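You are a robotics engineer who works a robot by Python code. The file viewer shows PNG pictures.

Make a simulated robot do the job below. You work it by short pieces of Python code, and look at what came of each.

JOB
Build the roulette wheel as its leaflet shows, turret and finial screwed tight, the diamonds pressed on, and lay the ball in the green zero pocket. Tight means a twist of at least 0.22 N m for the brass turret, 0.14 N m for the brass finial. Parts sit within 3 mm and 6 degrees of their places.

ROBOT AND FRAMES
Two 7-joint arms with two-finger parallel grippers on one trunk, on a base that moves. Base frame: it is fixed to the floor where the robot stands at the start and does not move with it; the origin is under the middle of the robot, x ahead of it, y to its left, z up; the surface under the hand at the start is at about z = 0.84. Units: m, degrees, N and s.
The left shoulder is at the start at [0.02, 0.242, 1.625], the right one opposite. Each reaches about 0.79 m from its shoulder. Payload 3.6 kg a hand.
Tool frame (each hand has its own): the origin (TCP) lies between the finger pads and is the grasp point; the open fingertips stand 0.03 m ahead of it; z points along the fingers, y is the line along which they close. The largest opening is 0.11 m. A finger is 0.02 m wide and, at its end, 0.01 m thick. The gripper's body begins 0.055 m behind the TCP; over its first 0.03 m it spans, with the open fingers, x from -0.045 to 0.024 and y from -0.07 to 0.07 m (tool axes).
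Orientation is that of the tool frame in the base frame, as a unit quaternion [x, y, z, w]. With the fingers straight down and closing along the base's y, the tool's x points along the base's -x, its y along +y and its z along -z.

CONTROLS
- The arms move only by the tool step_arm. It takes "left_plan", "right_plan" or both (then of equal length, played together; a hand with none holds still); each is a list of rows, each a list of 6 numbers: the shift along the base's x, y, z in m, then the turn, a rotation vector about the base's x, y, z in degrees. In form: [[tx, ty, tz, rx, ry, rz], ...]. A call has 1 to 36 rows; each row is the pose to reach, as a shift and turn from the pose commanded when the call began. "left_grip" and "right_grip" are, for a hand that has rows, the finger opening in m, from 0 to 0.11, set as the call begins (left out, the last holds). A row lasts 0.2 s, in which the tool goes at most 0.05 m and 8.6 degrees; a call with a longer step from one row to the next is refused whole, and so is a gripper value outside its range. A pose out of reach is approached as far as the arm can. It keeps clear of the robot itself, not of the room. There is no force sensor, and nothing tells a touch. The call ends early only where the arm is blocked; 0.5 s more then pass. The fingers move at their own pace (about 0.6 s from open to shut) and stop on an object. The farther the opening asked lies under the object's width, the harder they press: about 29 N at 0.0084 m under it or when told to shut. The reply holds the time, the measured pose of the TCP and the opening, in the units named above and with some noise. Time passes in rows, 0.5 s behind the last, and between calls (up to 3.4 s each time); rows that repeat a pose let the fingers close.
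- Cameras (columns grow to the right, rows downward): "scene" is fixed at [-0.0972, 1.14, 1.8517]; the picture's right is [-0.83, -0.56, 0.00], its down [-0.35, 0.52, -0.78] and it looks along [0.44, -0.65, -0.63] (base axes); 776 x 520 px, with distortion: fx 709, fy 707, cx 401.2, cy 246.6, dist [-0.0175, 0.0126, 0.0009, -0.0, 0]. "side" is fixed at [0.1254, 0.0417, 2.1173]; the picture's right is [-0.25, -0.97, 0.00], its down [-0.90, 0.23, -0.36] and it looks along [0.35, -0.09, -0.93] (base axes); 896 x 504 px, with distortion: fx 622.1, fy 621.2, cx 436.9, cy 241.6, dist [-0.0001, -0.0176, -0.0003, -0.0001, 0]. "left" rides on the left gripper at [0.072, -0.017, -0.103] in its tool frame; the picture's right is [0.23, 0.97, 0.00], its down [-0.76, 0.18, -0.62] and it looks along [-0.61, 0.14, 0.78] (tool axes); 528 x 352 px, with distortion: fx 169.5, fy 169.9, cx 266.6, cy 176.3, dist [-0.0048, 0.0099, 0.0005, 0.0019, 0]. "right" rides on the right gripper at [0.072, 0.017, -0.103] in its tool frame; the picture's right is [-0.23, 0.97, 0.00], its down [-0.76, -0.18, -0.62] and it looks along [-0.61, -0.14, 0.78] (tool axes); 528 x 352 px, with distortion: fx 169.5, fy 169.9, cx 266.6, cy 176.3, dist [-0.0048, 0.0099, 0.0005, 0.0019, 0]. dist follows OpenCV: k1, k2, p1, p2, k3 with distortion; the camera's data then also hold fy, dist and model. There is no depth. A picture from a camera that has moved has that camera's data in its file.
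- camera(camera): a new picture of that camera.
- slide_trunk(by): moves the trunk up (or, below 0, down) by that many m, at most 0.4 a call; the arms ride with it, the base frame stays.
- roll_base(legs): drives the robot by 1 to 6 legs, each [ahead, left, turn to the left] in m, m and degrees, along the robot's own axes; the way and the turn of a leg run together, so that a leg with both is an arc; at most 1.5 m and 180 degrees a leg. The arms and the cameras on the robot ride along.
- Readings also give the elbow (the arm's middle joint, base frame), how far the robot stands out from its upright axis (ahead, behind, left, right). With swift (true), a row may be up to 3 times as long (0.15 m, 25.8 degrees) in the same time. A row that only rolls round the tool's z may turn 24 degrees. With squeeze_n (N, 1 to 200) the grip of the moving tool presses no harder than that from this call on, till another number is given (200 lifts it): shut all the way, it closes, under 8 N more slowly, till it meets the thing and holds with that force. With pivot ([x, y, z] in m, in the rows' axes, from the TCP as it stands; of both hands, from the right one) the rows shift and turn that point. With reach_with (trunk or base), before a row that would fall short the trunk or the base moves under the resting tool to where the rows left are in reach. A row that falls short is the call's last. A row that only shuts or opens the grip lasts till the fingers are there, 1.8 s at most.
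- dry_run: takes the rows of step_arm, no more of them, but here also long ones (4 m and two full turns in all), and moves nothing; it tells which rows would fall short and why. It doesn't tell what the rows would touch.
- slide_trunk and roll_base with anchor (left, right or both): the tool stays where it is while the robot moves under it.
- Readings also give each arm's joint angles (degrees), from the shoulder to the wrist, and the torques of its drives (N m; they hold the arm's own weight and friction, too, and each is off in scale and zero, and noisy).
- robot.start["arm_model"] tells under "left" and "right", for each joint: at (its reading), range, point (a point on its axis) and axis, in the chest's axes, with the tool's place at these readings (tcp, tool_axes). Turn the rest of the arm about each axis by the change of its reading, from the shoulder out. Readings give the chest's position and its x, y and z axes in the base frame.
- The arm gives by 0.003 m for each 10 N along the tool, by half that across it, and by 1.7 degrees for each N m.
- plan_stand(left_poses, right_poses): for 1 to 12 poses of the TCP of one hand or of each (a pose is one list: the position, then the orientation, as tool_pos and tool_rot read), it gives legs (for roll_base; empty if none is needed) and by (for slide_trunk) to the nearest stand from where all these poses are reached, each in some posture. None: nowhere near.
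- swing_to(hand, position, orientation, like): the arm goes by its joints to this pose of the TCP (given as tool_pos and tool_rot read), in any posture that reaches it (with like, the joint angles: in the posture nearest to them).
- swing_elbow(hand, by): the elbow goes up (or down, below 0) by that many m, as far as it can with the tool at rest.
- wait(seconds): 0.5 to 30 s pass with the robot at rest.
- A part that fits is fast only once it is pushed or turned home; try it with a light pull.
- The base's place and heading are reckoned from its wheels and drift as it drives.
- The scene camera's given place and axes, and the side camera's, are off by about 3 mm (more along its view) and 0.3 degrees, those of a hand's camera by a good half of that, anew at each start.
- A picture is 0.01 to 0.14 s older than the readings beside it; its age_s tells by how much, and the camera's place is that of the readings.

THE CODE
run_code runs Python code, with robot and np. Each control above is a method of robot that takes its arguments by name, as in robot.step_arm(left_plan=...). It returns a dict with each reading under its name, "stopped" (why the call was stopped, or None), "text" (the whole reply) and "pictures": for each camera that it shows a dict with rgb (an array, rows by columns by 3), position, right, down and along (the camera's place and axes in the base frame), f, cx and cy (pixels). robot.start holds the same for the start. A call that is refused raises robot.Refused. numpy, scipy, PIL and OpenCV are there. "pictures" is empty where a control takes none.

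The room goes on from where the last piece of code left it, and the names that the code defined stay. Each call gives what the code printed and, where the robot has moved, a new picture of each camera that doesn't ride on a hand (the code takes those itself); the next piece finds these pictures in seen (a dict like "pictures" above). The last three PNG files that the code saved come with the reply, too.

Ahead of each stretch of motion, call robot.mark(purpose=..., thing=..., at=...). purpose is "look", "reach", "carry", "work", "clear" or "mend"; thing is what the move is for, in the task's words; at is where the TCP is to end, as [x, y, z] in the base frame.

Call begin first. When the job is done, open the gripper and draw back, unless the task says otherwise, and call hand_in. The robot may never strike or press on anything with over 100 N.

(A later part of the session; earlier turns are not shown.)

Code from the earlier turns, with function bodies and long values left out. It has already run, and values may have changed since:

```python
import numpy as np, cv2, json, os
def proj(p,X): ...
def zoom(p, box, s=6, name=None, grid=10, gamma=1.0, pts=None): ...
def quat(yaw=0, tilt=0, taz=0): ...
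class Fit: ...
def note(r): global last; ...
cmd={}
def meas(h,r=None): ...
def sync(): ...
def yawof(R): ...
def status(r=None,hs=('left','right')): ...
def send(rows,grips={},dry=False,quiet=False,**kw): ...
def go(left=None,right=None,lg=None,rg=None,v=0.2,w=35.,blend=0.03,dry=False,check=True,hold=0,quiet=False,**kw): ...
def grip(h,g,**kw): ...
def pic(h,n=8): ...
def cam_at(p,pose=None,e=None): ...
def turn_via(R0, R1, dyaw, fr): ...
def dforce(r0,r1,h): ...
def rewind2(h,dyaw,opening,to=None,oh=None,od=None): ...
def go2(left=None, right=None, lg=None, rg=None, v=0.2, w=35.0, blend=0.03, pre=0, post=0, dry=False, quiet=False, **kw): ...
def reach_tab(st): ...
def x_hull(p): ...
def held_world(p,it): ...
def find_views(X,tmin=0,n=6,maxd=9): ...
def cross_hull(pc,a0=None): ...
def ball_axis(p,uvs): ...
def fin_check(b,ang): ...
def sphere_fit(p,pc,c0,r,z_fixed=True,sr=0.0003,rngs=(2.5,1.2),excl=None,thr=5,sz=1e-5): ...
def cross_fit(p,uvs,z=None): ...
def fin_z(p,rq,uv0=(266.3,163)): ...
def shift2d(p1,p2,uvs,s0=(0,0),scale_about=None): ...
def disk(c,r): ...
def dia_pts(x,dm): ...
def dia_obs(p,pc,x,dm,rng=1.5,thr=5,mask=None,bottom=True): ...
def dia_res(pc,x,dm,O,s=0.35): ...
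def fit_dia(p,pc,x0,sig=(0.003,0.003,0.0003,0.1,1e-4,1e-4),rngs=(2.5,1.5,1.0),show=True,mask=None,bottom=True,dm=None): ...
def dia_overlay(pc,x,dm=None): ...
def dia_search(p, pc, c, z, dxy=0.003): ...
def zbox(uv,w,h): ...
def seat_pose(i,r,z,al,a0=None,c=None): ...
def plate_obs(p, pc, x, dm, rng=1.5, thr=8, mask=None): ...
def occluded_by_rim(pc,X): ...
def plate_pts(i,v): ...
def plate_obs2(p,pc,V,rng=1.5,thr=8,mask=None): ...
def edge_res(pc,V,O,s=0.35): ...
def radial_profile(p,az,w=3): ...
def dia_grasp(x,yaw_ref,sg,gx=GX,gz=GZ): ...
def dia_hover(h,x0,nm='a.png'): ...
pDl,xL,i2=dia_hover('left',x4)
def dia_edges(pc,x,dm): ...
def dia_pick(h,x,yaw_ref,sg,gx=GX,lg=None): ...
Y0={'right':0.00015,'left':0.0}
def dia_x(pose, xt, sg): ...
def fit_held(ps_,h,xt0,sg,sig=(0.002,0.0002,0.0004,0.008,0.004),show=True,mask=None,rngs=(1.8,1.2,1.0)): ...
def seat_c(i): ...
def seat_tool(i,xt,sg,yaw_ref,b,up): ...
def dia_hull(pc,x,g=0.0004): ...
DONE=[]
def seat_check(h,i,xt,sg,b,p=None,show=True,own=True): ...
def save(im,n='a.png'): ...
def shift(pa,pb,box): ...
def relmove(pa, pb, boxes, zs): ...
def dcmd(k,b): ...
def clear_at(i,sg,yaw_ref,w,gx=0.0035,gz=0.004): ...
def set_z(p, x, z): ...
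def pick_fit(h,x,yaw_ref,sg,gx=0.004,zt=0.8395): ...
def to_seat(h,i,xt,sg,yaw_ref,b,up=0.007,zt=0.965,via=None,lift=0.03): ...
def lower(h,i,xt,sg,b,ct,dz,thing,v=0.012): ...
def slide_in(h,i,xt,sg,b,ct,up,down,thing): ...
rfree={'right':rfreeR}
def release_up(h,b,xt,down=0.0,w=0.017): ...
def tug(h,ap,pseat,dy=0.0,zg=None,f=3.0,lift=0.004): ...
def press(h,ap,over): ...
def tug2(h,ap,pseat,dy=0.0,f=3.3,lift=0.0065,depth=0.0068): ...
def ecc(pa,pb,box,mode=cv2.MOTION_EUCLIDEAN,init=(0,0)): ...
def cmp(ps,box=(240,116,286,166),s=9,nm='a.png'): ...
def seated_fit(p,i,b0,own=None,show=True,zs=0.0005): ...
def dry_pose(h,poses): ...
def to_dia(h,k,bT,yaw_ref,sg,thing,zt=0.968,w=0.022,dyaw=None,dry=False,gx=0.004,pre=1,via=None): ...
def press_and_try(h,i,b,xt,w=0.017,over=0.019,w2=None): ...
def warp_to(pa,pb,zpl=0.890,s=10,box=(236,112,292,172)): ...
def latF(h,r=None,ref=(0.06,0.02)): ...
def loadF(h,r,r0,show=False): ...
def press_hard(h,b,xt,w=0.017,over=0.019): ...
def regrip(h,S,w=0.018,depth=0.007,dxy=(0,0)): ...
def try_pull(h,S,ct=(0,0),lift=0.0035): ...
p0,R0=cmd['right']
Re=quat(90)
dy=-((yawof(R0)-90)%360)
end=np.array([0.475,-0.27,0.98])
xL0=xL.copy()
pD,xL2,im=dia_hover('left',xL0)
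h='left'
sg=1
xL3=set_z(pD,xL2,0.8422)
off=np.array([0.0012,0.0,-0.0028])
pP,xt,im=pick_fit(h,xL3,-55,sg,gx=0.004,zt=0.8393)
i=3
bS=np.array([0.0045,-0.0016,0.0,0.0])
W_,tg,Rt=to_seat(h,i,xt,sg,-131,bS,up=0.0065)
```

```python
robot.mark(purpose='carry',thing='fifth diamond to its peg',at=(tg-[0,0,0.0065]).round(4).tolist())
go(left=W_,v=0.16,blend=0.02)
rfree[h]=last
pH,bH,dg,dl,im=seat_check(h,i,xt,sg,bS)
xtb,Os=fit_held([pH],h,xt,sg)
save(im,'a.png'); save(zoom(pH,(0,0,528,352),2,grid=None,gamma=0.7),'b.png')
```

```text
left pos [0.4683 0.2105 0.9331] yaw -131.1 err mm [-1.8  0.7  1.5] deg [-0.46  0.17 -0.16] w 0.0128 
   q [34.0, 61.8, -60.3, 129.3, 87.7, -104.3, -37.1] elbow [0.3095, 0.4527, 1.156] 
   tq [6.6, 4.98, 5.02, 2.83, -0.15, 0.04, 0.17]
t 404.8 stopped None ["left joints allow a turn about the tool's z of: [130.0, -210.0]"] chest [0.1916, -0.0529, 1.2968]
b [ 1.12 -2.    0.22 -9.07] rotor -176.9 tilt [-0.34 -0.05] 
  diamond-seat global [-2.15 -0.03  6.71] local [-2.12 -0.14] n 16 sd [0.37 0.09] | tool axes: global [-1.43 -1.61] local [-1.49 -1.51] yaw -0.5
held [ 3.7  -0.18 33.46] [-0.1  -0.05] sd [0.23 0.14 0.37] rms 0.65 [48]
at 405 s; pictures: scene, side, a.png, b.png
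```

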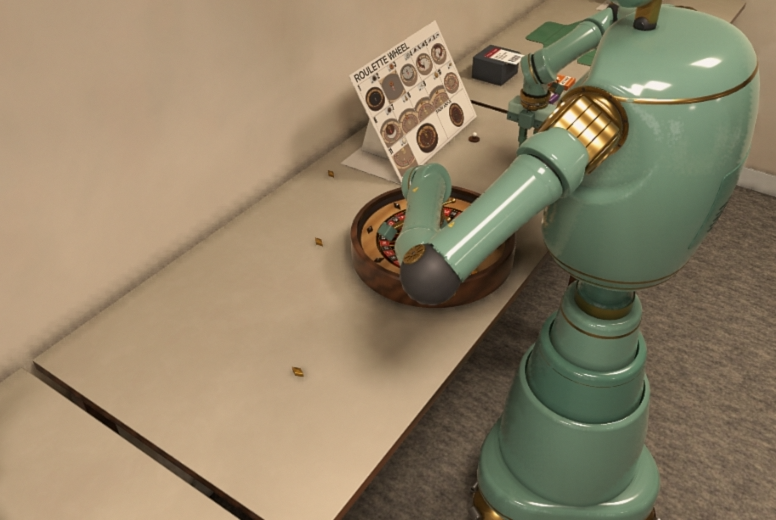

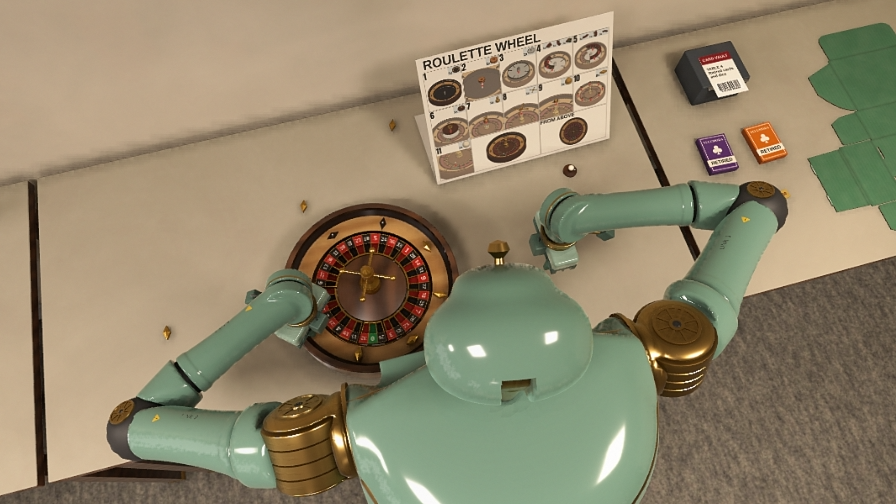

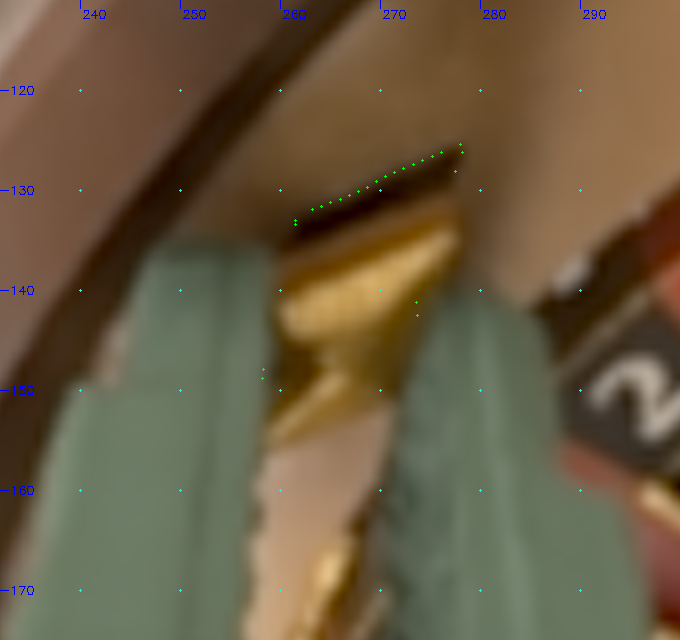

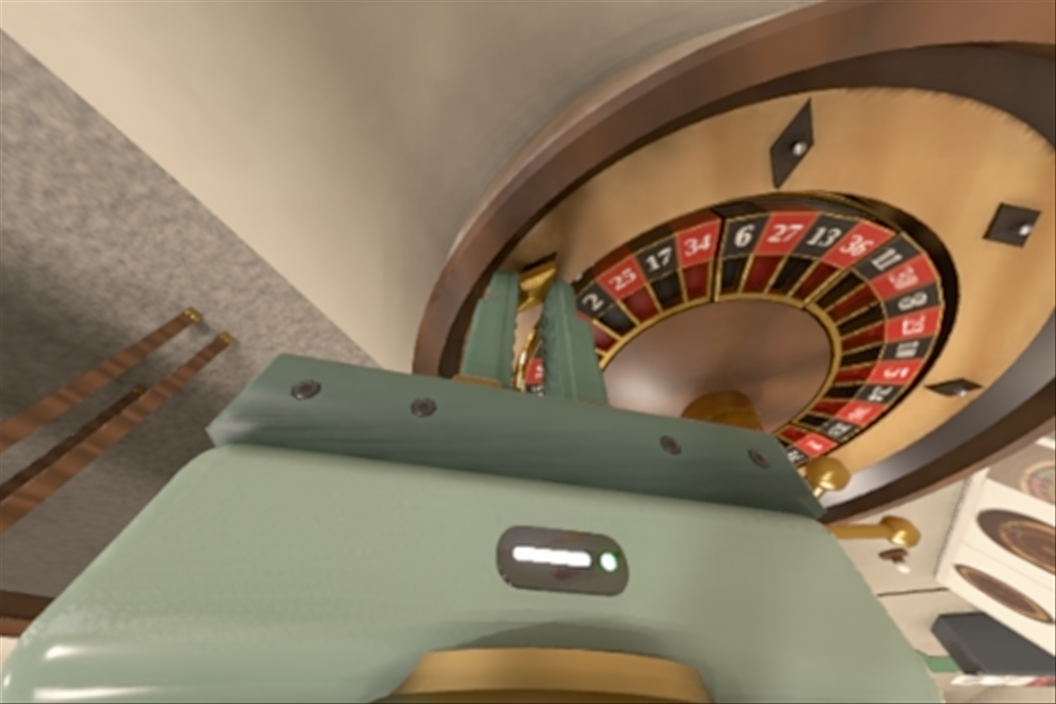

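```python
xt=0.5*(xt+xtb); xt[1]=-0.00005
pH2,bH2,dg,dl,im=lower(h,i,xt,sg,bH,(1.0,1.25),1.5,'fifth diamond onto its peg')
save(im,'a.png')
```

```text
left pos [0.4714 0.2097 0.9307] yaw -131.2 err mm [-0.3 -0.1  0.6] deg [-0.41  0.07 -0.31] w 0.0128 
   q [34.2, 61.3, -60.3, 128.6, 87.6, -104.3, -37.5] elbow [0.3112, 0.4487, 1.1548] 
   tq [6.19, 5.88, 5.23, 3.11, -0.11, 0.1, 0.12]
t 405.7 stopped None ["left joints allow a turn about the tool's z of: [130.0, -210.0]"] chest [0.1916, -0.0528, 1.2968]
err change [ 1.50045871 -0.73701063 -0.9       ] force [-0.5  0.2  1. ]
b [ 2.55 -1.9   0.98 -9.24] rotor -177.0 tilt [-0.34  0.08] 
  diamond-seat global [1.01 0.13 5.91] local [ 1.   -0.08] n 15 sd [0.8 0.1] | tool axes: global [0.75 0.68] local [0.59 0.8 ] yaw -0.6
at 406 s; pictures: scene, side, a.png
```

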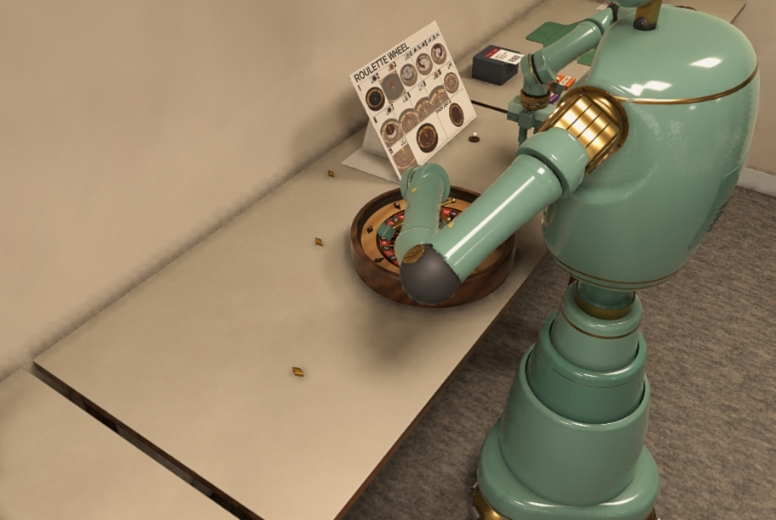

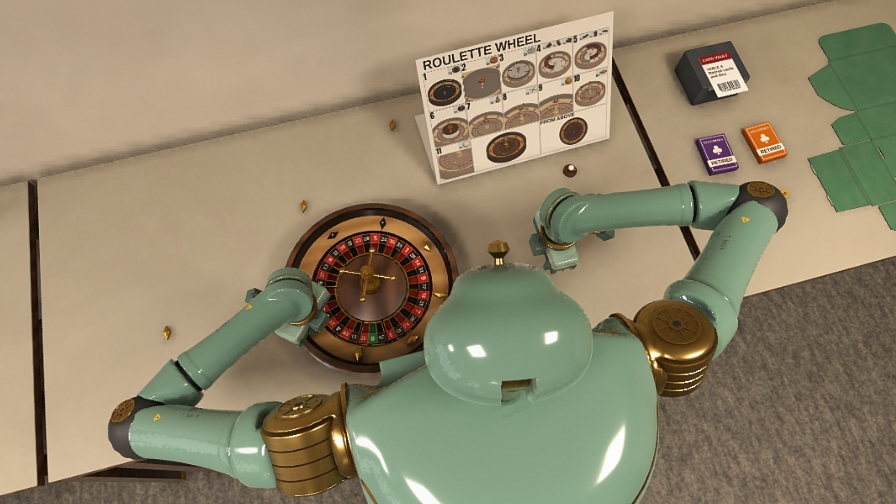

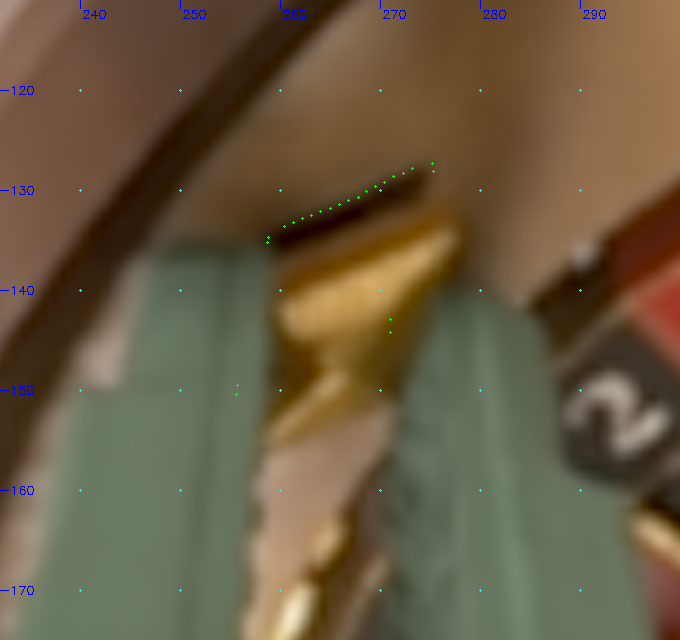

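```python
pL,b2,dg,dl,im=lower(h,i,xt,sg,bH2,(-0.15,-0.15),5.3,'fifth diamond onto its peg')
save(im,'a.png'); print(loadF(h,last,rfree[h]))
```

```text
left pos [0.471  0.2113 0.9288] yaw -131.1 err mm [-0.5  1.6  4. ] deg [-0.42 -0.19 -0.16] w 0.0128 
   q [33.9, 61.3, -60.3, 128.4, 86.8, -103.8, -37.8] elbow [0.3101, 0.4503, 1.1526] 
   tq [3.61, 5.49, 2.34, 1.35, 0.23, 0.06, 0.18]
t 407.2 stopped None ["left joints allow a turn about the tool's z of: [130.0, -210.0]"] chest [0.1919, -0.0529, 1.2965]
err change [-0.18840691  1.61511176  3.4       ] force [ -1.5   0.1 -10.2]
b [ 2.83 -2.27  4.25 -9.74] rotor -177.7 tilt [ 0.19 -0.33] 
  diamond-seat global [1.39 0.08 3.92] local [ 1.37 -0.23] n 14 sd [0.8 0.1] | tool axes: global [0.97 0.99] local [0.73 1.18] yaw -0.6
[-1.2 -1.6  9.2]
at 407 s; pictures: scene, side, a.png
```

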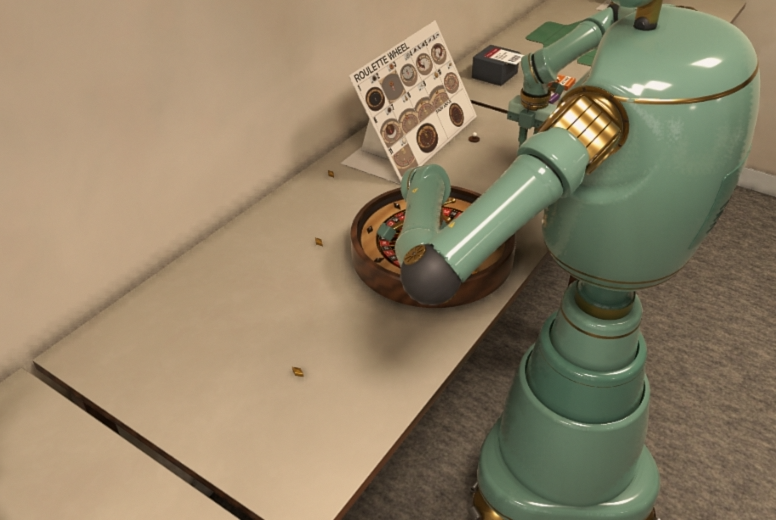

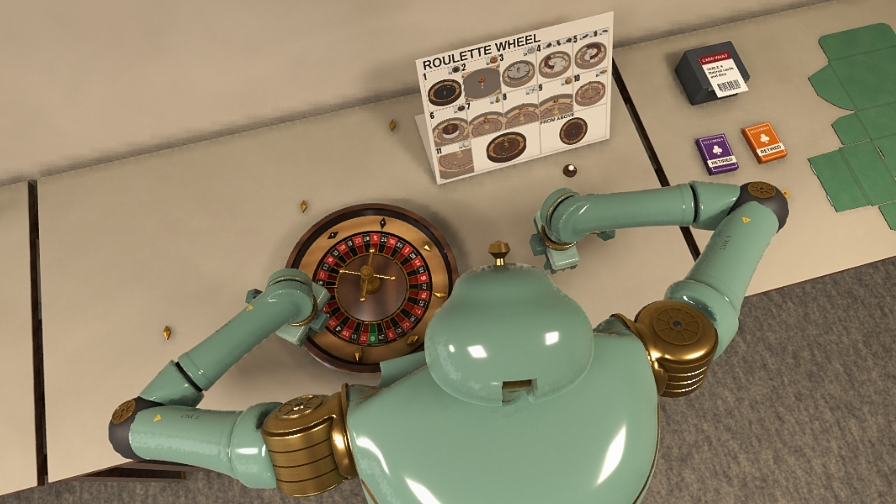

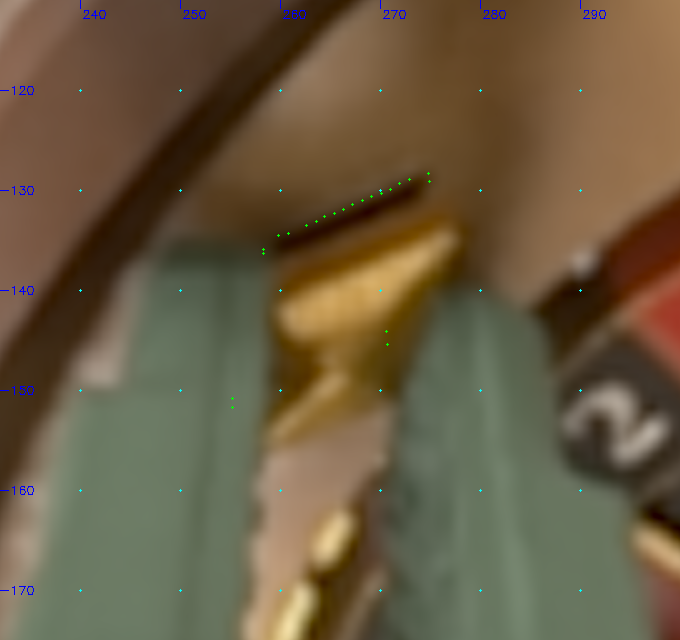

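```python
pL,b2,dg,dl,im=slide_in(h,i,xt,sg,bH2,(-0.5,-0.7),2.8,2.8,'fifth diamond onto its peg')
save(im,'a.png'); print(loadF(h,last,rfree[h]))
```

```text
left pos [0.4696 0.2095 0.9246] yaw -131.3 err mm [-1.  -0.3 -0.2] deg [-0.41  0.07 -0.42] w 0.0128 
   q [33.6, 61.1, -60.5, 128.1, 86.5, -103.5, -38.0] elbow [0.3109, 0.4512, 1.1521] 
   tq [5.77, 5.3, 4.76, 2.49, -0.28, 0.07, 0.08]
t 408.6 stopped None ["left joints allow a turn about the tool's z of: [130.0, -210.0]"] chest [0.1924, -0.0525, 1.2963]
force [ 0.5 -0.  -2.4]
b [ 2.41 -1.84  0.91 -9.51] rotor -177.0 tilt [-0.31  0.07] 
  diamond-seat global [-0.16  0.3   0.54] local [-0.16  0.3 ] n 0 sd None | tool axes: global [ 0.13 -0.32] local [ 0.13 -0.32] yaw -0.6
[0.4 0.7 2.7]
at 409 s; pictures: scene, side, a.png
```

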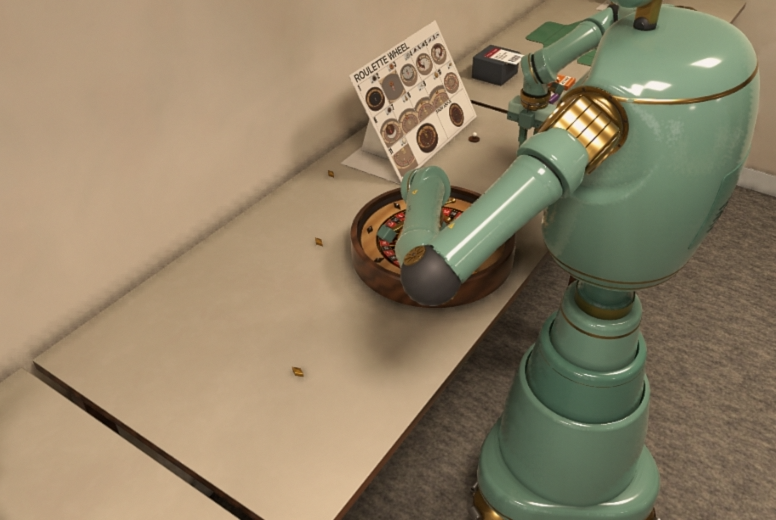

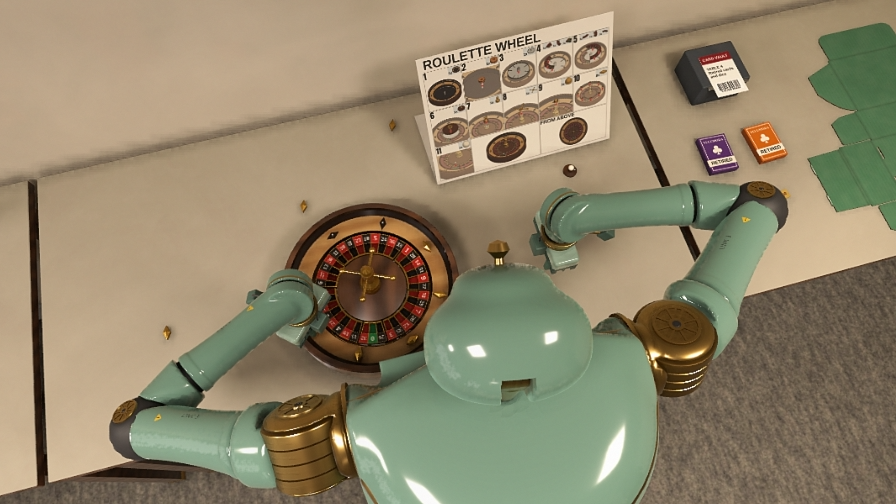

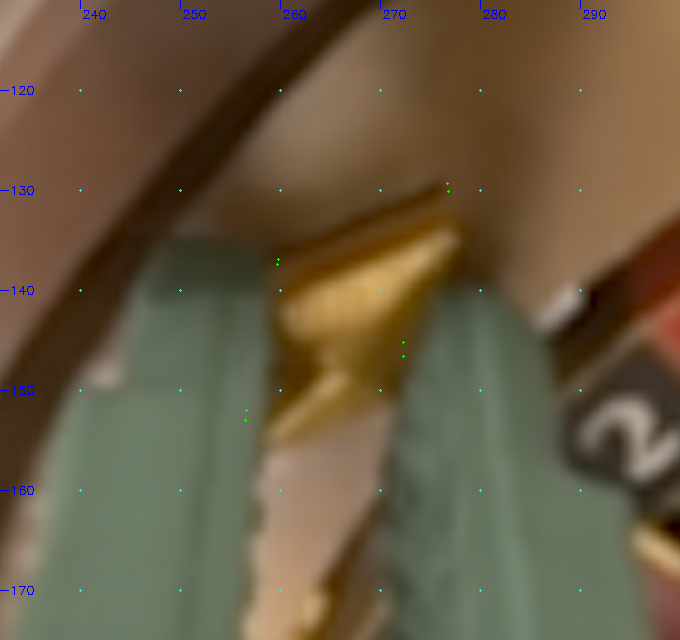

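```python
def press_hard(h,b,xt,w=0.017,over=0.019):
    mseat=meas(h)[0].copy(); Rs=cmd[h][1]
    ap,pseat=release_up(h,b,xt,w=w); rf=last; pA=pic(h,10)
    press(h,ap,over); blocked=bool(last['stopped']); print('top at',meas(h)[0].round(4),'blocked',blocked)
    if blocked: sync()
    return dict(mseat=mseat,Rs=Rs,ap=ap,pseat=pseat,rf=rf,pA=pA,blocked=blocked,xt=xt.copy())
def in_tool(p,sg,xt0,show=True):
    x0=dia_x(p['cmd'],xt0,sg); xs=dia_search(p,cam_at(p),x0[:2],x0[2],0.003)
    F=Fit(); d=p['cmd'][1].inv().apply(xs[:3]-x0[:3]); x1=np.array(xt0,float); x1[:2]+=d[:2]*0.7
    xt_,Os=fit_held([p],p['name'],x1,sg,sig=(0.002,0.002,0.0005,0.03,0.003),rngs=(2.0,1.4,1.0,1.0))
    x=dia_x(p['cmd'],xt_,sg); uv=proj(cam_at(p),x[None,:3]+[0,0,0.005])[0]
    return xt_,zoom(p,zbox(uv,26,26),10,grid=10,gamma=0.65,pts=dia_overlay(cam_at(p),x)[::2])
def open_above(h,S,sg,w=0.0175):
    p0,R0=cmd[h]; Rs=S['Rs']; z=(p0[2] if S['blocked'] else S['ap'][2])+0.002
    g=np.r_[(S['mseat'] if S['blocked'] else S['pseat'])[:2],z]
    robot.mark(purpose='work',thing='try the diamond with a light pull',at=(g-[0,0,0.006]).round(4).tolist())
    if not S['blocked']: go(**{h:[(S['ap'],Rs)]},v=0.05,quiet=True)
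    go(**{h:[(g,Rs)],h[0]+'g':w},v=0.03); p=pic(h,12); S['pU']=p
    zt=S['xt'][2]+(meas(h)[0][2]-S['mseat'][2]); S['it'],im=in_tool(p,sg,np.array([S['xt'][0],S['xt'][1],zt,0,0])); return im
S3=press_hard(h,b2,xt,w=0.0165)
im=open_above(h,S3,sg,w=0.017)
itA,imA=in_tool(S3['pA'],sg,np.array([xt[0],xt[1],xt[2]+S3['pA']['tool'][0][2]-S3['mseat'][2],0,0]))
save(np.hstack([imA,im]),'a.png')
```

```text
left pos [0.4745 0.2149 0.9324] yaw -131.3 err mm [ 1.6  2.4 19.8] deg [-0.52 -0.24 -0.42] w 0.0005 
   q [34.7, 62.1, -60.1, 128.5, 87.9, -103.7, -38.4] elbow [0.3093, 0.4541, 1.1599] 
   tq [6.81, 4.69, 4.9, 1.97, -0.4, 0.28, 0.09]
t 412.4 stopped stopped in row 8 (left hand): the arm was blocked; the commanded pose is now the measured one ["left joints allow a turn about the tool's z of: [130.0, -210.0]", 'stopped in row 8 (left hand): the arm was blocked; the commanded pose is now the measured one'] chest [0.1916, -0.0531, 1.2963]
!!! SHORT
re-synced
force [ 2.9 -1.4 -4.7]
top at [0.4745 0.2149 0.9324] blocked True
left pos [0.4681 0.2107 0.9357] yaw -130.8 err mm [-1.5  1.2  1.3] deg [-0.  -0.   0.1] w 0.0176 
   q [35.1, 61.7, -60.8, 129.7, 88.5, -105.4, -35.6] elbow [0.313, 0.452, 1.1597] 
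   tq [6.87, 5.49, 5.09, 3.11, 0.03, -0.04, 0.18]
t 413.5 stopped None ["left joints allow a turn about the tool's z of: [130.0, -200.0]"] chest [0.1916, -0.0533, 1.2964]
held [ 4.5   0.42 44.27] [-0.94  0.09] sd [0.24 0.16 0.48] rms 0.79 [66]
held [ 4.02 -0.19 46.01] [0.12 0.09] sd [0.25 0.16 0.48] rms 0.84 [65]
at 413 s; pictures: scene, side, a.png
```

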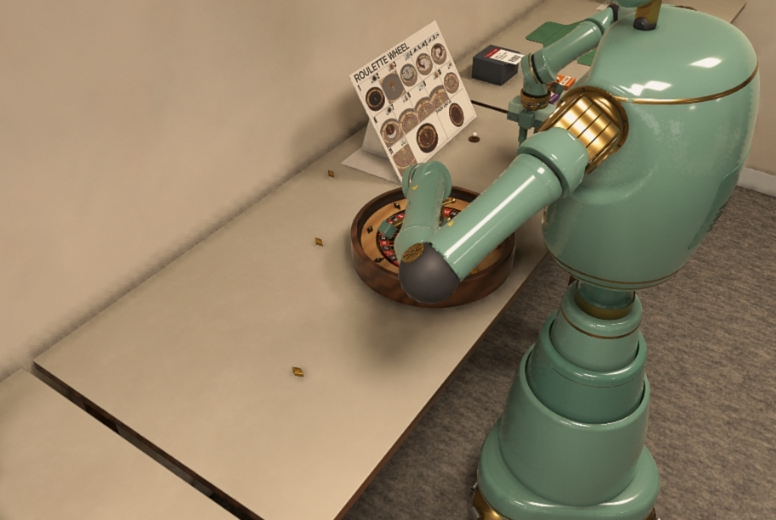

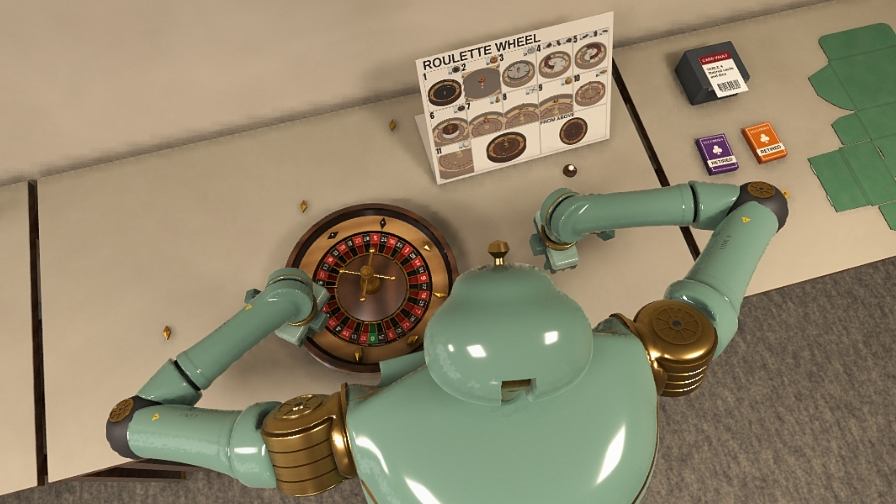

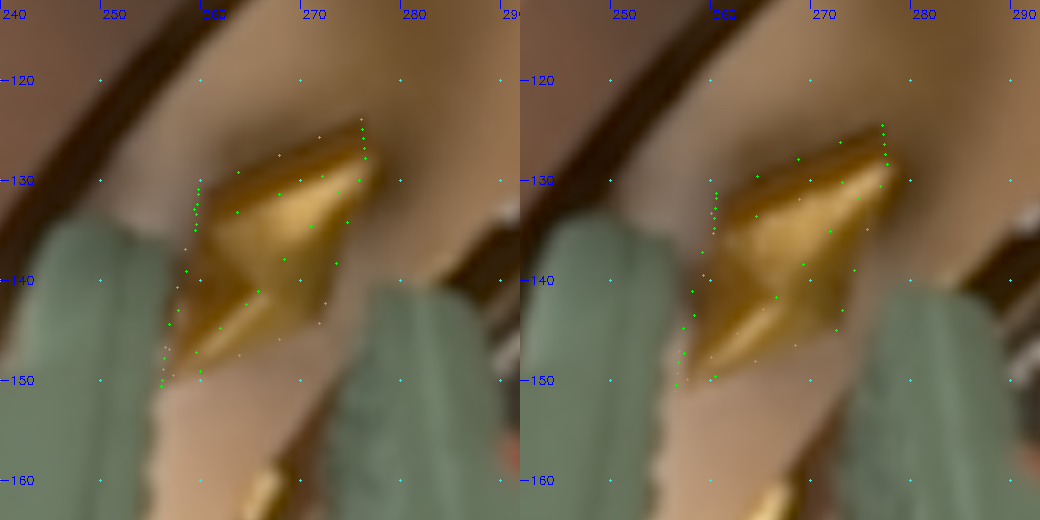

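```python
def down_and_try(h,S,sg,y0,zg=0.0343,gx=None,bias=(0,0),dyaw=None):
    p0,R0=cmd[h]; it=S['it']; gx=S['xt'][0]+0.0004 if gx is None else gx
    Rq=quat(yawof(R0)+(np.degrees(it[3])*0.7 if dyaw is None else dyaw)); g=p0+R0.apply([it[0],it[1],it[2]])-Rq.apply([gx+bias[0],y0+bias[1],zg])
    go(**{h:[(np.r_[g[:2],p0[2]-0.001],Rq),(g,Rq)]},v=0.03,blend=0.001); S['p0']=pic(h,12); print('open',loadF(h,last,S['rf']))
    S['it2'],im=in_tool(S['p0'],sg,np.array([gx,y0,zg,0,0])); return im
im=down_and_try(h,S3,sg,-0.0001)
dyc=(S3['it2'][1]+0.0001)*1000; print('off centre',dyc)
if abs(dyc)<1.3:
    try_pull(h,S3,ct=(0,0.4*dyc if abs(dyc)>0.5 else 0))
    cmpboxes=[(270,128,281,141),(260,136,273,150)]
    cmp([S3['p0'],S3['pa'],S3['pb']],box=(252,122,284,164),s=12)
else: save(im,'a.png')
```

```text
left pos [0.4696 0.2099 0.9263] yaw -131.2 err mm [-0.8  0.2  1.9] deg [0.21 0.09 0.35] w 0.0172 
   q [34.2, 60.9, -61.1, 128.4, 86.8, -104.3, -37.1] elbow [0.3106, 0.4477, 1.1549] 
   tq [5.79, 5.16, 4.49, 3.4, 0.03, 0.0, 0.16]
t 414.5 stopped None ["left joints allow a turn about the tool's z of: [130.0, -210.0]"] chest [0.1917, -0.0534, 1.2964]
open [-0.2 -0.3  0.9]
held [ 4.62 -1.45 34.03] [-0.05  0.11] sd [0.26 0.18 0.47] rms 0.86 [65]
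off centre -1.3510249341650062
at 414 s; pictures: scene, side, a.png
```

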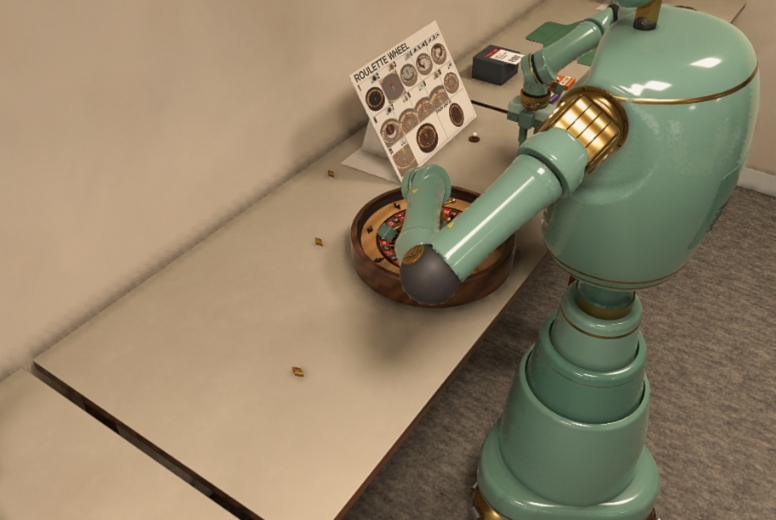

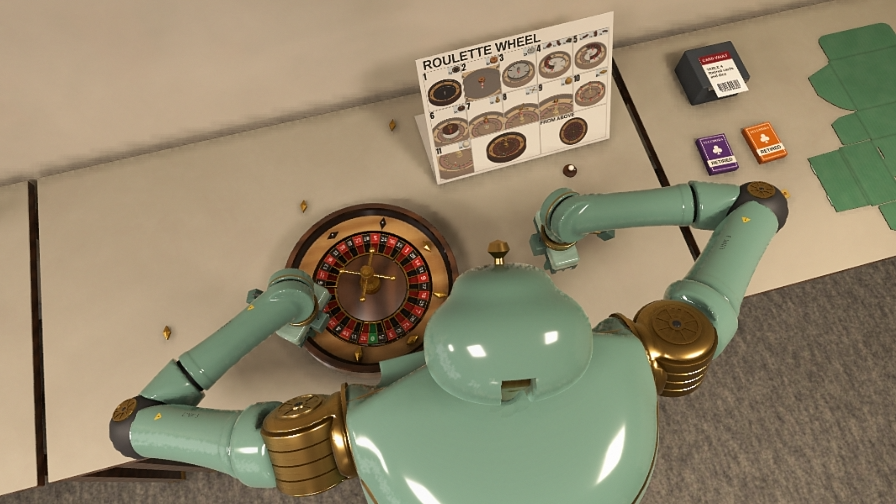

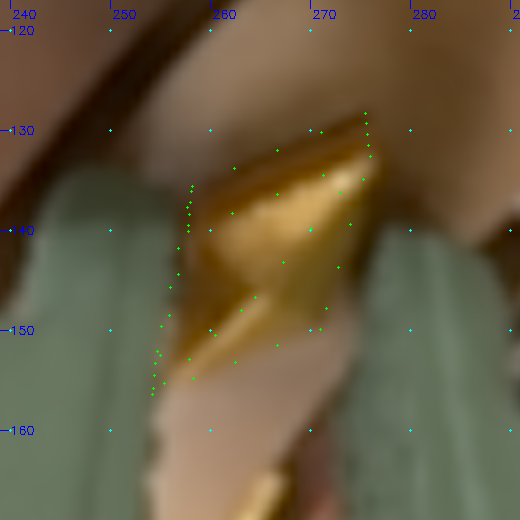

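```python
try_pull(h,S3,ct=(0,-0.5))
cmpboxes=[(270,128,281,141),(260,136,273,150)]
cmp([S3['p0'],S3['pa'],S3['pb']],box=(252,122,284,164),s=12)
```

```text
closed [-2.2 -0.2  0.9] 0.0134
left pos [0.469  0.2106 0.9291] yaw -131.7 err mm [-1.2  0.4  1.2] deg [-0.06 -0.15 -0.12] w 0.0135 
   q [34.4, 61.4, -61.0, 128.8, 87.0, -104.3, -37.5] elbow [0.3138, 0.448, 1.1543] 
   tq [6.67, 6.56, 5.12, 2.95, -0.04, -0.25, 0.13]
t 416.7 stopped None ["left joints allow a turn about the tool's z of: [130.0, -210.0]"] chest [0.1916, -0.0535, 1.2964]
lifted [ 0.6 -1.5 -1.5]
world shift at the diamond [-1.14  1.24] cc 0.9962
    patch (270, 128, 281, 141) [ 1.9  -0.83] in hand [1.   0.17]
    patch (260, 136, 273, 150) [ 1.42 -0.66] in hand [0.4 0.5]
world shift at the diamond [-1.67  0.08] cc 0.9956
    patch (270, 128, 281, 141) [1.62 0.38] in hand [0.44 0.03]
    patch (260, 136, 273, 150) [1.25 0.4 ] in hand [-0.27  0.35]
at 417 s; pictures: scene, side, a.png
```

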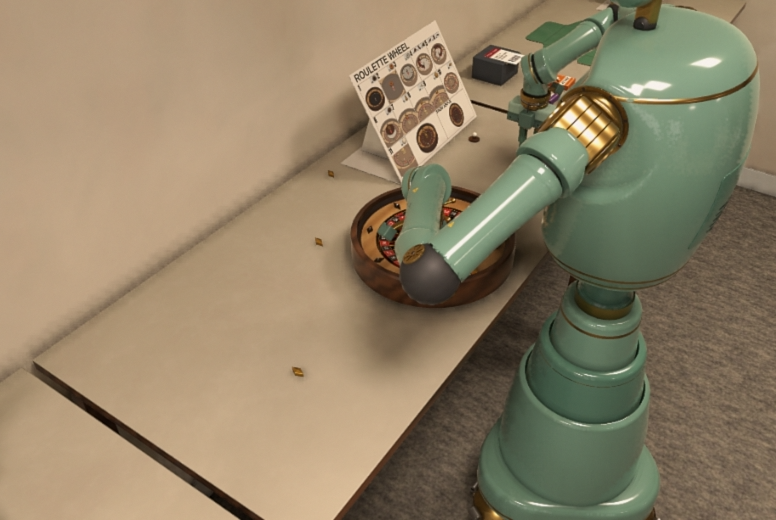

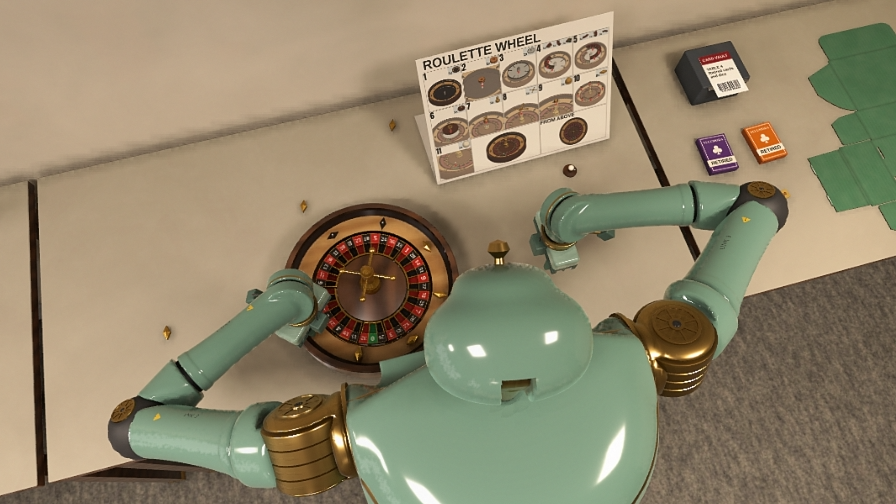

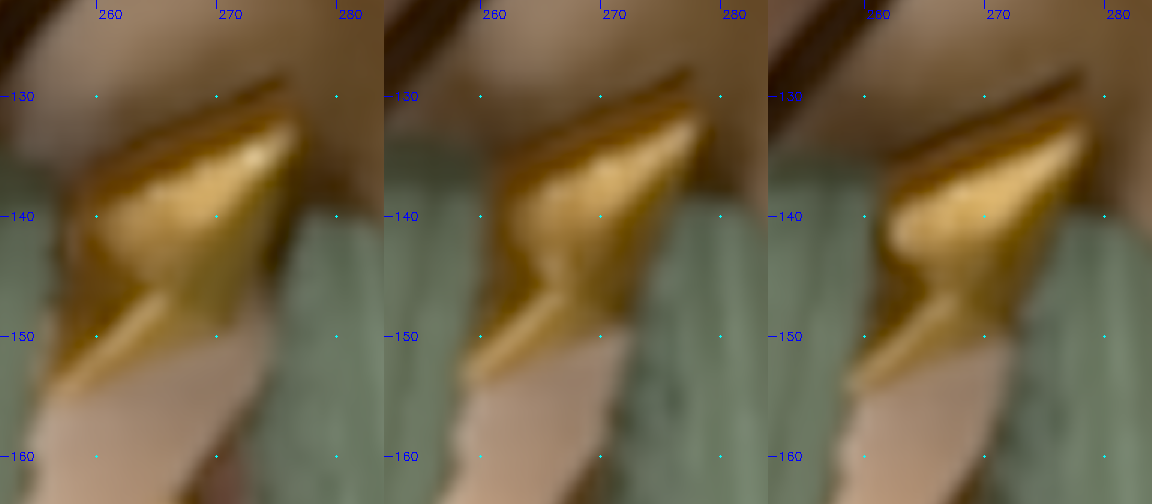

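```python
ps=[pL,S3['p0'],S3['pa'],S3['pb']]
save(np.hstack([zoom(pp,(254,122,298,168),8,grid=10,gamma=0.6) for pp in ps]),'a.png')
for a_,b_ in [(1,2),(2,3)]:
    print([ (nm,shift(ps[a_],ps[b_],bx)) for nm,bx in [('tip',(268,130,280,141)),('mid',(261,138,272,149)),('near',(258,146,268,157)),('num2',(290,146,302,162)),('num25',(305,130,320,148)),('plate',(385,55,410,92))]])
print([p['tool'][0] for p in ps])
```

```text
[('tip', array([0.84, 0.25], dtype=float32)), ('mid', array([0.43, 0.56], dtype=float32)), ('near', array([0.62, 0.45], dtype=float32)), ('num2', array([0.44, 0.43], dtype=float32)), ('num25', array([0.5 , 0.26], dtype=float32)), ('plate', array([ 0.38, -0.42], dtype=float32))]
[('tip', array([-0.4 , -0.25], dtype=float32)), ('mid', array([-0.79, -0.23], dtype=float32)), ('near', array([ 0.12, -0.45], dtype=float32)), ('num2', array([ 0.17, -1.56], dtype=float32)), ('num25', array([-0.11, -1.54], dtype=float32)), ('plate', array([-1.43, -0.98], dtype=float32))]
[array([0.4696, 0.2095, 0.9246]), array([0.4696, 0.2099, 0.9263]), array([0.4693, 0.2104, 0.9259]), array([0.469 , 0.2106, 0.9291])]
at 417 s; pictures: a.png
```

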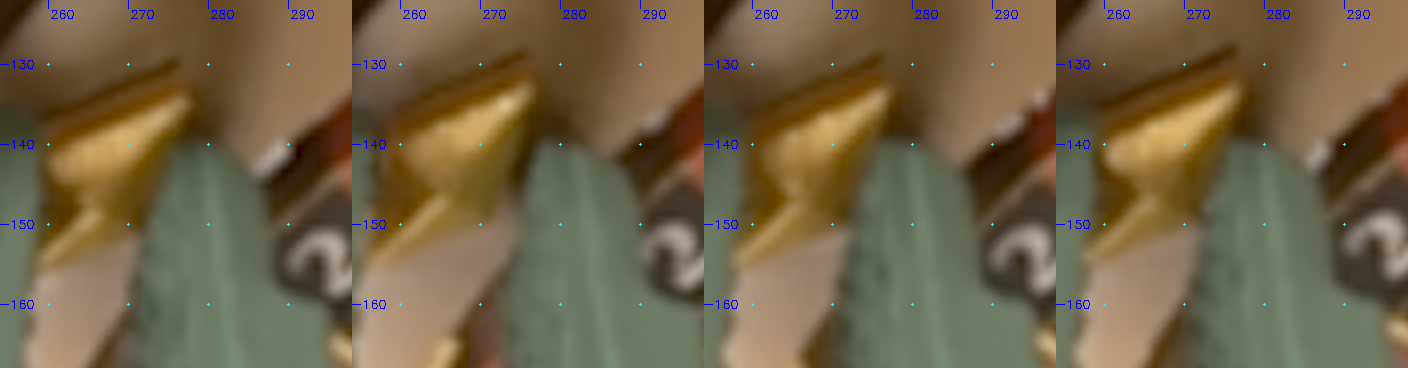

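```python
def press(h,ap,over):
    p0,R0=cmd[h]; robot.mark(purpose='work',thing='press the diamond home',at=ap.round(4).tolist()); r0=last
    d=ap-p0; zs=[0.004,0.0015,0.0,-0.0015,-0.003,-0.0045,-0.006,-0.008,-0.011,-0.015,-over]
    rows=[[0.]*6]+[[d[0],d[1],d[2]+z,0,0,0] for z in zs]
    try: send({h:rows},{h:0.0},squeeze_n=200)
    except RuntimeError as e:
        if str(e)!='short': raise
        cmd[h]=meas(h); print('re-synced')
    print('force',loadF(h,last,r0))
p0,R0=cmd[h]; c=R0.apply([-0.0001,0.0002,0])
robot.mark(purpose='mend',thing='set the fifth diamond back on its seat',at=(p0+c-[0,0,0.003]).round(4).tolist())
send({h:[[*c[:2],-0.0015,0,0,0],[*c[:2],-0.003,0,0,0]]}); print(loadF(h,last,S3['rf']))
pL2=pic(h,12); xt2,Os=fit_held([pL2],h,np.array([0.004,-0.0001,meas(h)[0][2]-0.8913,0,0]),sg)
b3=np.array([0.002,-0.0015,0.0022,-0.009])
S3=press_hard(h,b3,xt2,w=0.0165)
im=open_above(h,S3,sg,w=0.017)
save(im,'a.png')
```

```text
left pos [0.4695 0.2106 0.9273] yaw -131.6 err mm [-0.8  0.6  2.4] deg [ 0.15 -0.06 -0.01] w 0.0134 
   q [34.2, 61.1, -61.1, 128.4, 86.7, -104.2, -37.6] elbow [0.3114, 0.4481, 1.1518] 
   tq [6.31, 5.16, 4.66, 2.32, -0.16, 0.04, 0.1]
t 417.2 stopped None ["left joints allow a turn about the tool's z of: [130.0, -210.0]"] chest [0.1914, -0.0534, 1.2965]
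[0.4 0.9 3. ]
held [ 3.87 -0.33 36.05] [0.19 0.11] sd [0.24 0.14 0.38] rms 0.88 [49]
left pos [0.4754 0.2159 0.9325] yaw -131.8 err mm [ 2.8  2.8 21.2] deg [ 0.33 -0.73 -0.27] w 0.0006 
   q [35.0, 62.1, -60.6, 128.7, 87.3, -104.0, -38.4] elbow [0.3129, 0.4542, 1.1558] 
   tq [6.04, 5.72, 4.6, 2.23, -0.05, 0.2, 0.12]
t 421.8 stopped stopped in row 12 (left hand): the arm was blocked; the commanded pose is now the measured one ["left joints allow a turn about the tool's z of: [130.0, -210.0]", 'stopped in row 12 (left hand): the arm was blocked; the commanded pose is now the measured one'] chest [0.1915, -0.0534, 1.2963]
!!! SHORT
re-synced
force [-0.   1.1  4.1]
top at [0.4754 0.2159 0.9325] blocked True
left pos [0.4689 0.2104 0.9348] yaw -131.2 err mm [-0.6 -0.2  0.3] deg [-0.3   0.11  0.35] w 0.0168 
   q [35.2, 62.1, -60.9, 129.4, 88.6, -104.4, -37.0] elbow [0.3119, 0.4558, 1.1596] 
   tq [6.97, 5.81, 5.19, 3.25, 0.03, 0.01, 0.18]
t 422.7 stopped None ["left joints allow a turn about the tool's z of: [130.0, -210.0]"] chest [0.1917, -0.0533, 1.2964]
held [ 3.93  0.76 43.41] [-0.86  0.11] sd [0.25 0.17 0.48] rms 0.94 [67]
at 423 s; pictures: scene, side, a.png
```

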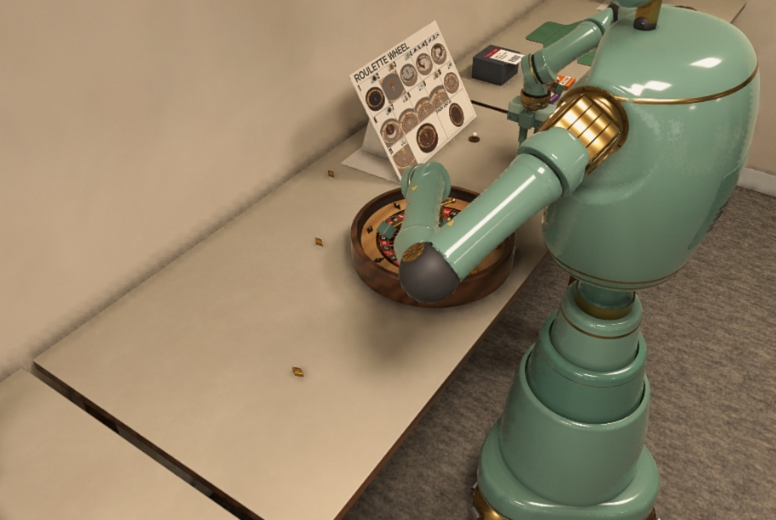

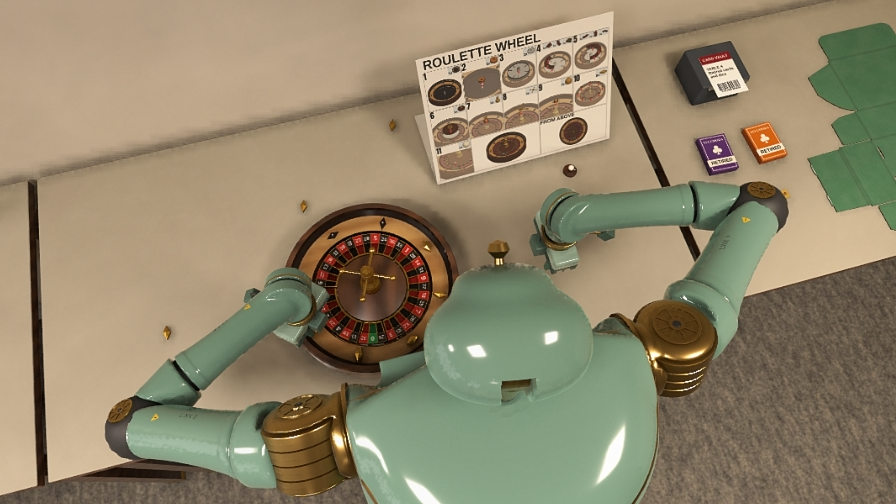

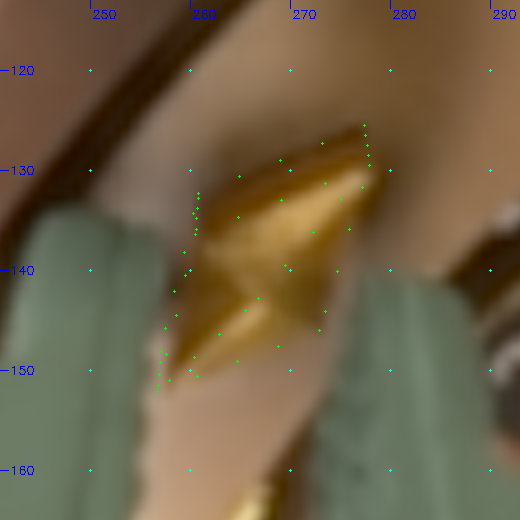

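```python
def down_and_try(h,S,sg,y0,zg=0.0343,gx=None,k=0.0,dyaw=None):
    p0,R0=cmd[h]; it=S['it']; gx=it[0] if gx is None else gx
    Rq=quat(yawof(R0)+(np.degrees(it[3])*0.7 if dyaw is None else dyaw)); ey=it[1]-y0; ey=np.sign(ey)*max(0,abs(ey)-0.0009)
    g=p0+R0.apply([it[0],ey,it[2]])-Rq.apply([gx,0,zg])
    go(**{h:[(np.r_[g[:2],p0[2]-0.001],Rq),(g,Rq)]},v=0.025,blend=0.001,hold=2); S['p0']=pic(h,12); print('open',loadF(h,last,S['rf']))
    S['it2'],im=in_tool(S['p0'],sg,np.array([gx,y0,zg,0,0])); return im
def try_pull(h,S,ct=(0,0),lift=0.003,f=1.0):
    p0,R0=cmd[h]; c=R0.apply([ct[0]/1000,ct[1]/1000,0])
    if np.linalg.norm(c)>0: send({h:[[*c,0,0,0]]},quiet=True)
    grip(h,0.0,squeeze_n=f,quiet=True)
    S['pa']=pic(h,12); F=loadF(h,last,S['rf']); print('closed',F,last[h+'_gripper_width'])
    c=R0.apply([0,-np.clip(F[1]*0.00015,-0.0005,0.0005),0])
    send({h:[[*c[:2],lift*t,0,0,0] for t in (0.2,0.45,0.75,1)]}); S['pb']=pic(h,12); print('lifted',loadF(h,last,S['rf']))
def raw(ps,box,boxes,s=8):
    save(np.hstack([zoom(pp,box,s,grid=10,gamma=0.6) for pp in ps]),'a.png')
    for a_ in range(len(ps)-1):
        out=[]
        for nm,bx in boxes:
            try: out.append((nm,shift(ps[a_],ps[a_+1],bx).tolist()))
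            except Exception: out.append((nm,None))
        print([(n,None if v is None else np.round(v,2).tolist()) for n,v in out])
im=down_and_try(h,S3,sg,-0.0002)
dyc=(S3['it2'][1]+0.0002)*1000; print('off centre',dyc)
bx3=[('tip',(268,130,280,141)),('mid',(261,138,272,149)),('near',(258,146,268,157)),('num2',(290,146,302,162)),('num25',(305,130,320,148))]
if abs(dyc)<0.9:
    try_pull(h,S3)
    raw([S3['p0'],S3['pa'],S3['pb']],(254,122,298,168),bx3,10)
else: save(im,'a.png')
```

```text
left pos [0.4691 0.2105 0.9271] yaw -132.1 err mm [-0.4 -0.1  1.7] deg [-0.2   0.16  0.08] w 0.0165 
   q [34.4, 61.4, -61.3, 128.6, 87.0, -103.7, -38.3] elbow [0.313, 0.4508, 1.1545] 
   tq [6.18, 4.91, 4.41, 2.96, 0.05, 0.09, 0.13]
t 424.0 stopped None ["left joints allow a turn about the tool's z of: [130.0, -210.0]"] chest [0.1917, -0.0534, 1.2964]
open [-0.3  0.   2.2]
held [ 5.86 -0.13 34.03] [0.3  0.11] sd [0.26 0.18 0.47] rms 0.86 [64]
off centre 0.06957500290133946
closed [ 1.1 -2.   1.5] 0.0135
left pos [0.4696 0.2088 0.9285] yaw -132.1 err mm [-0.1 -1.6  0.1] deg [-0.6   0.23  0.08] w 0.0135 
   q [34.4, 61.6, -61.0, 128.6, 87.2, -103.3, -38.7] elbow [0.3101, 0.4517, 1.1549] 
   tq [6.38, 6.82, 5.09, 3.21, 0.06, -0.38, 0.14]
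t 426.2 stopped None ["left joints allow a turn about the tool's z of: [130.0, -210.0]"] chest [0.1922, -0.0533, 1.2973]
lifted [ 0.6 -2.9 -2.3]
[('tip', [-0.9, 0.01]), ('mid', [-0.62, -0.14]), ('near', [-0.03, -0.85]), ('num2', [-0.73, -0.05]), ('num25', [-0.75, -0.09])]
[('tip', [-0.26, -0.23]), ('mid', [-0.26, -0.23]), ('near', [-0.08, -0.36]), ('num2', [-0.28, -0.44]), ('num25', [-0.34, -0.36])]
at 426 s; pictures: scene, side, a.png
```

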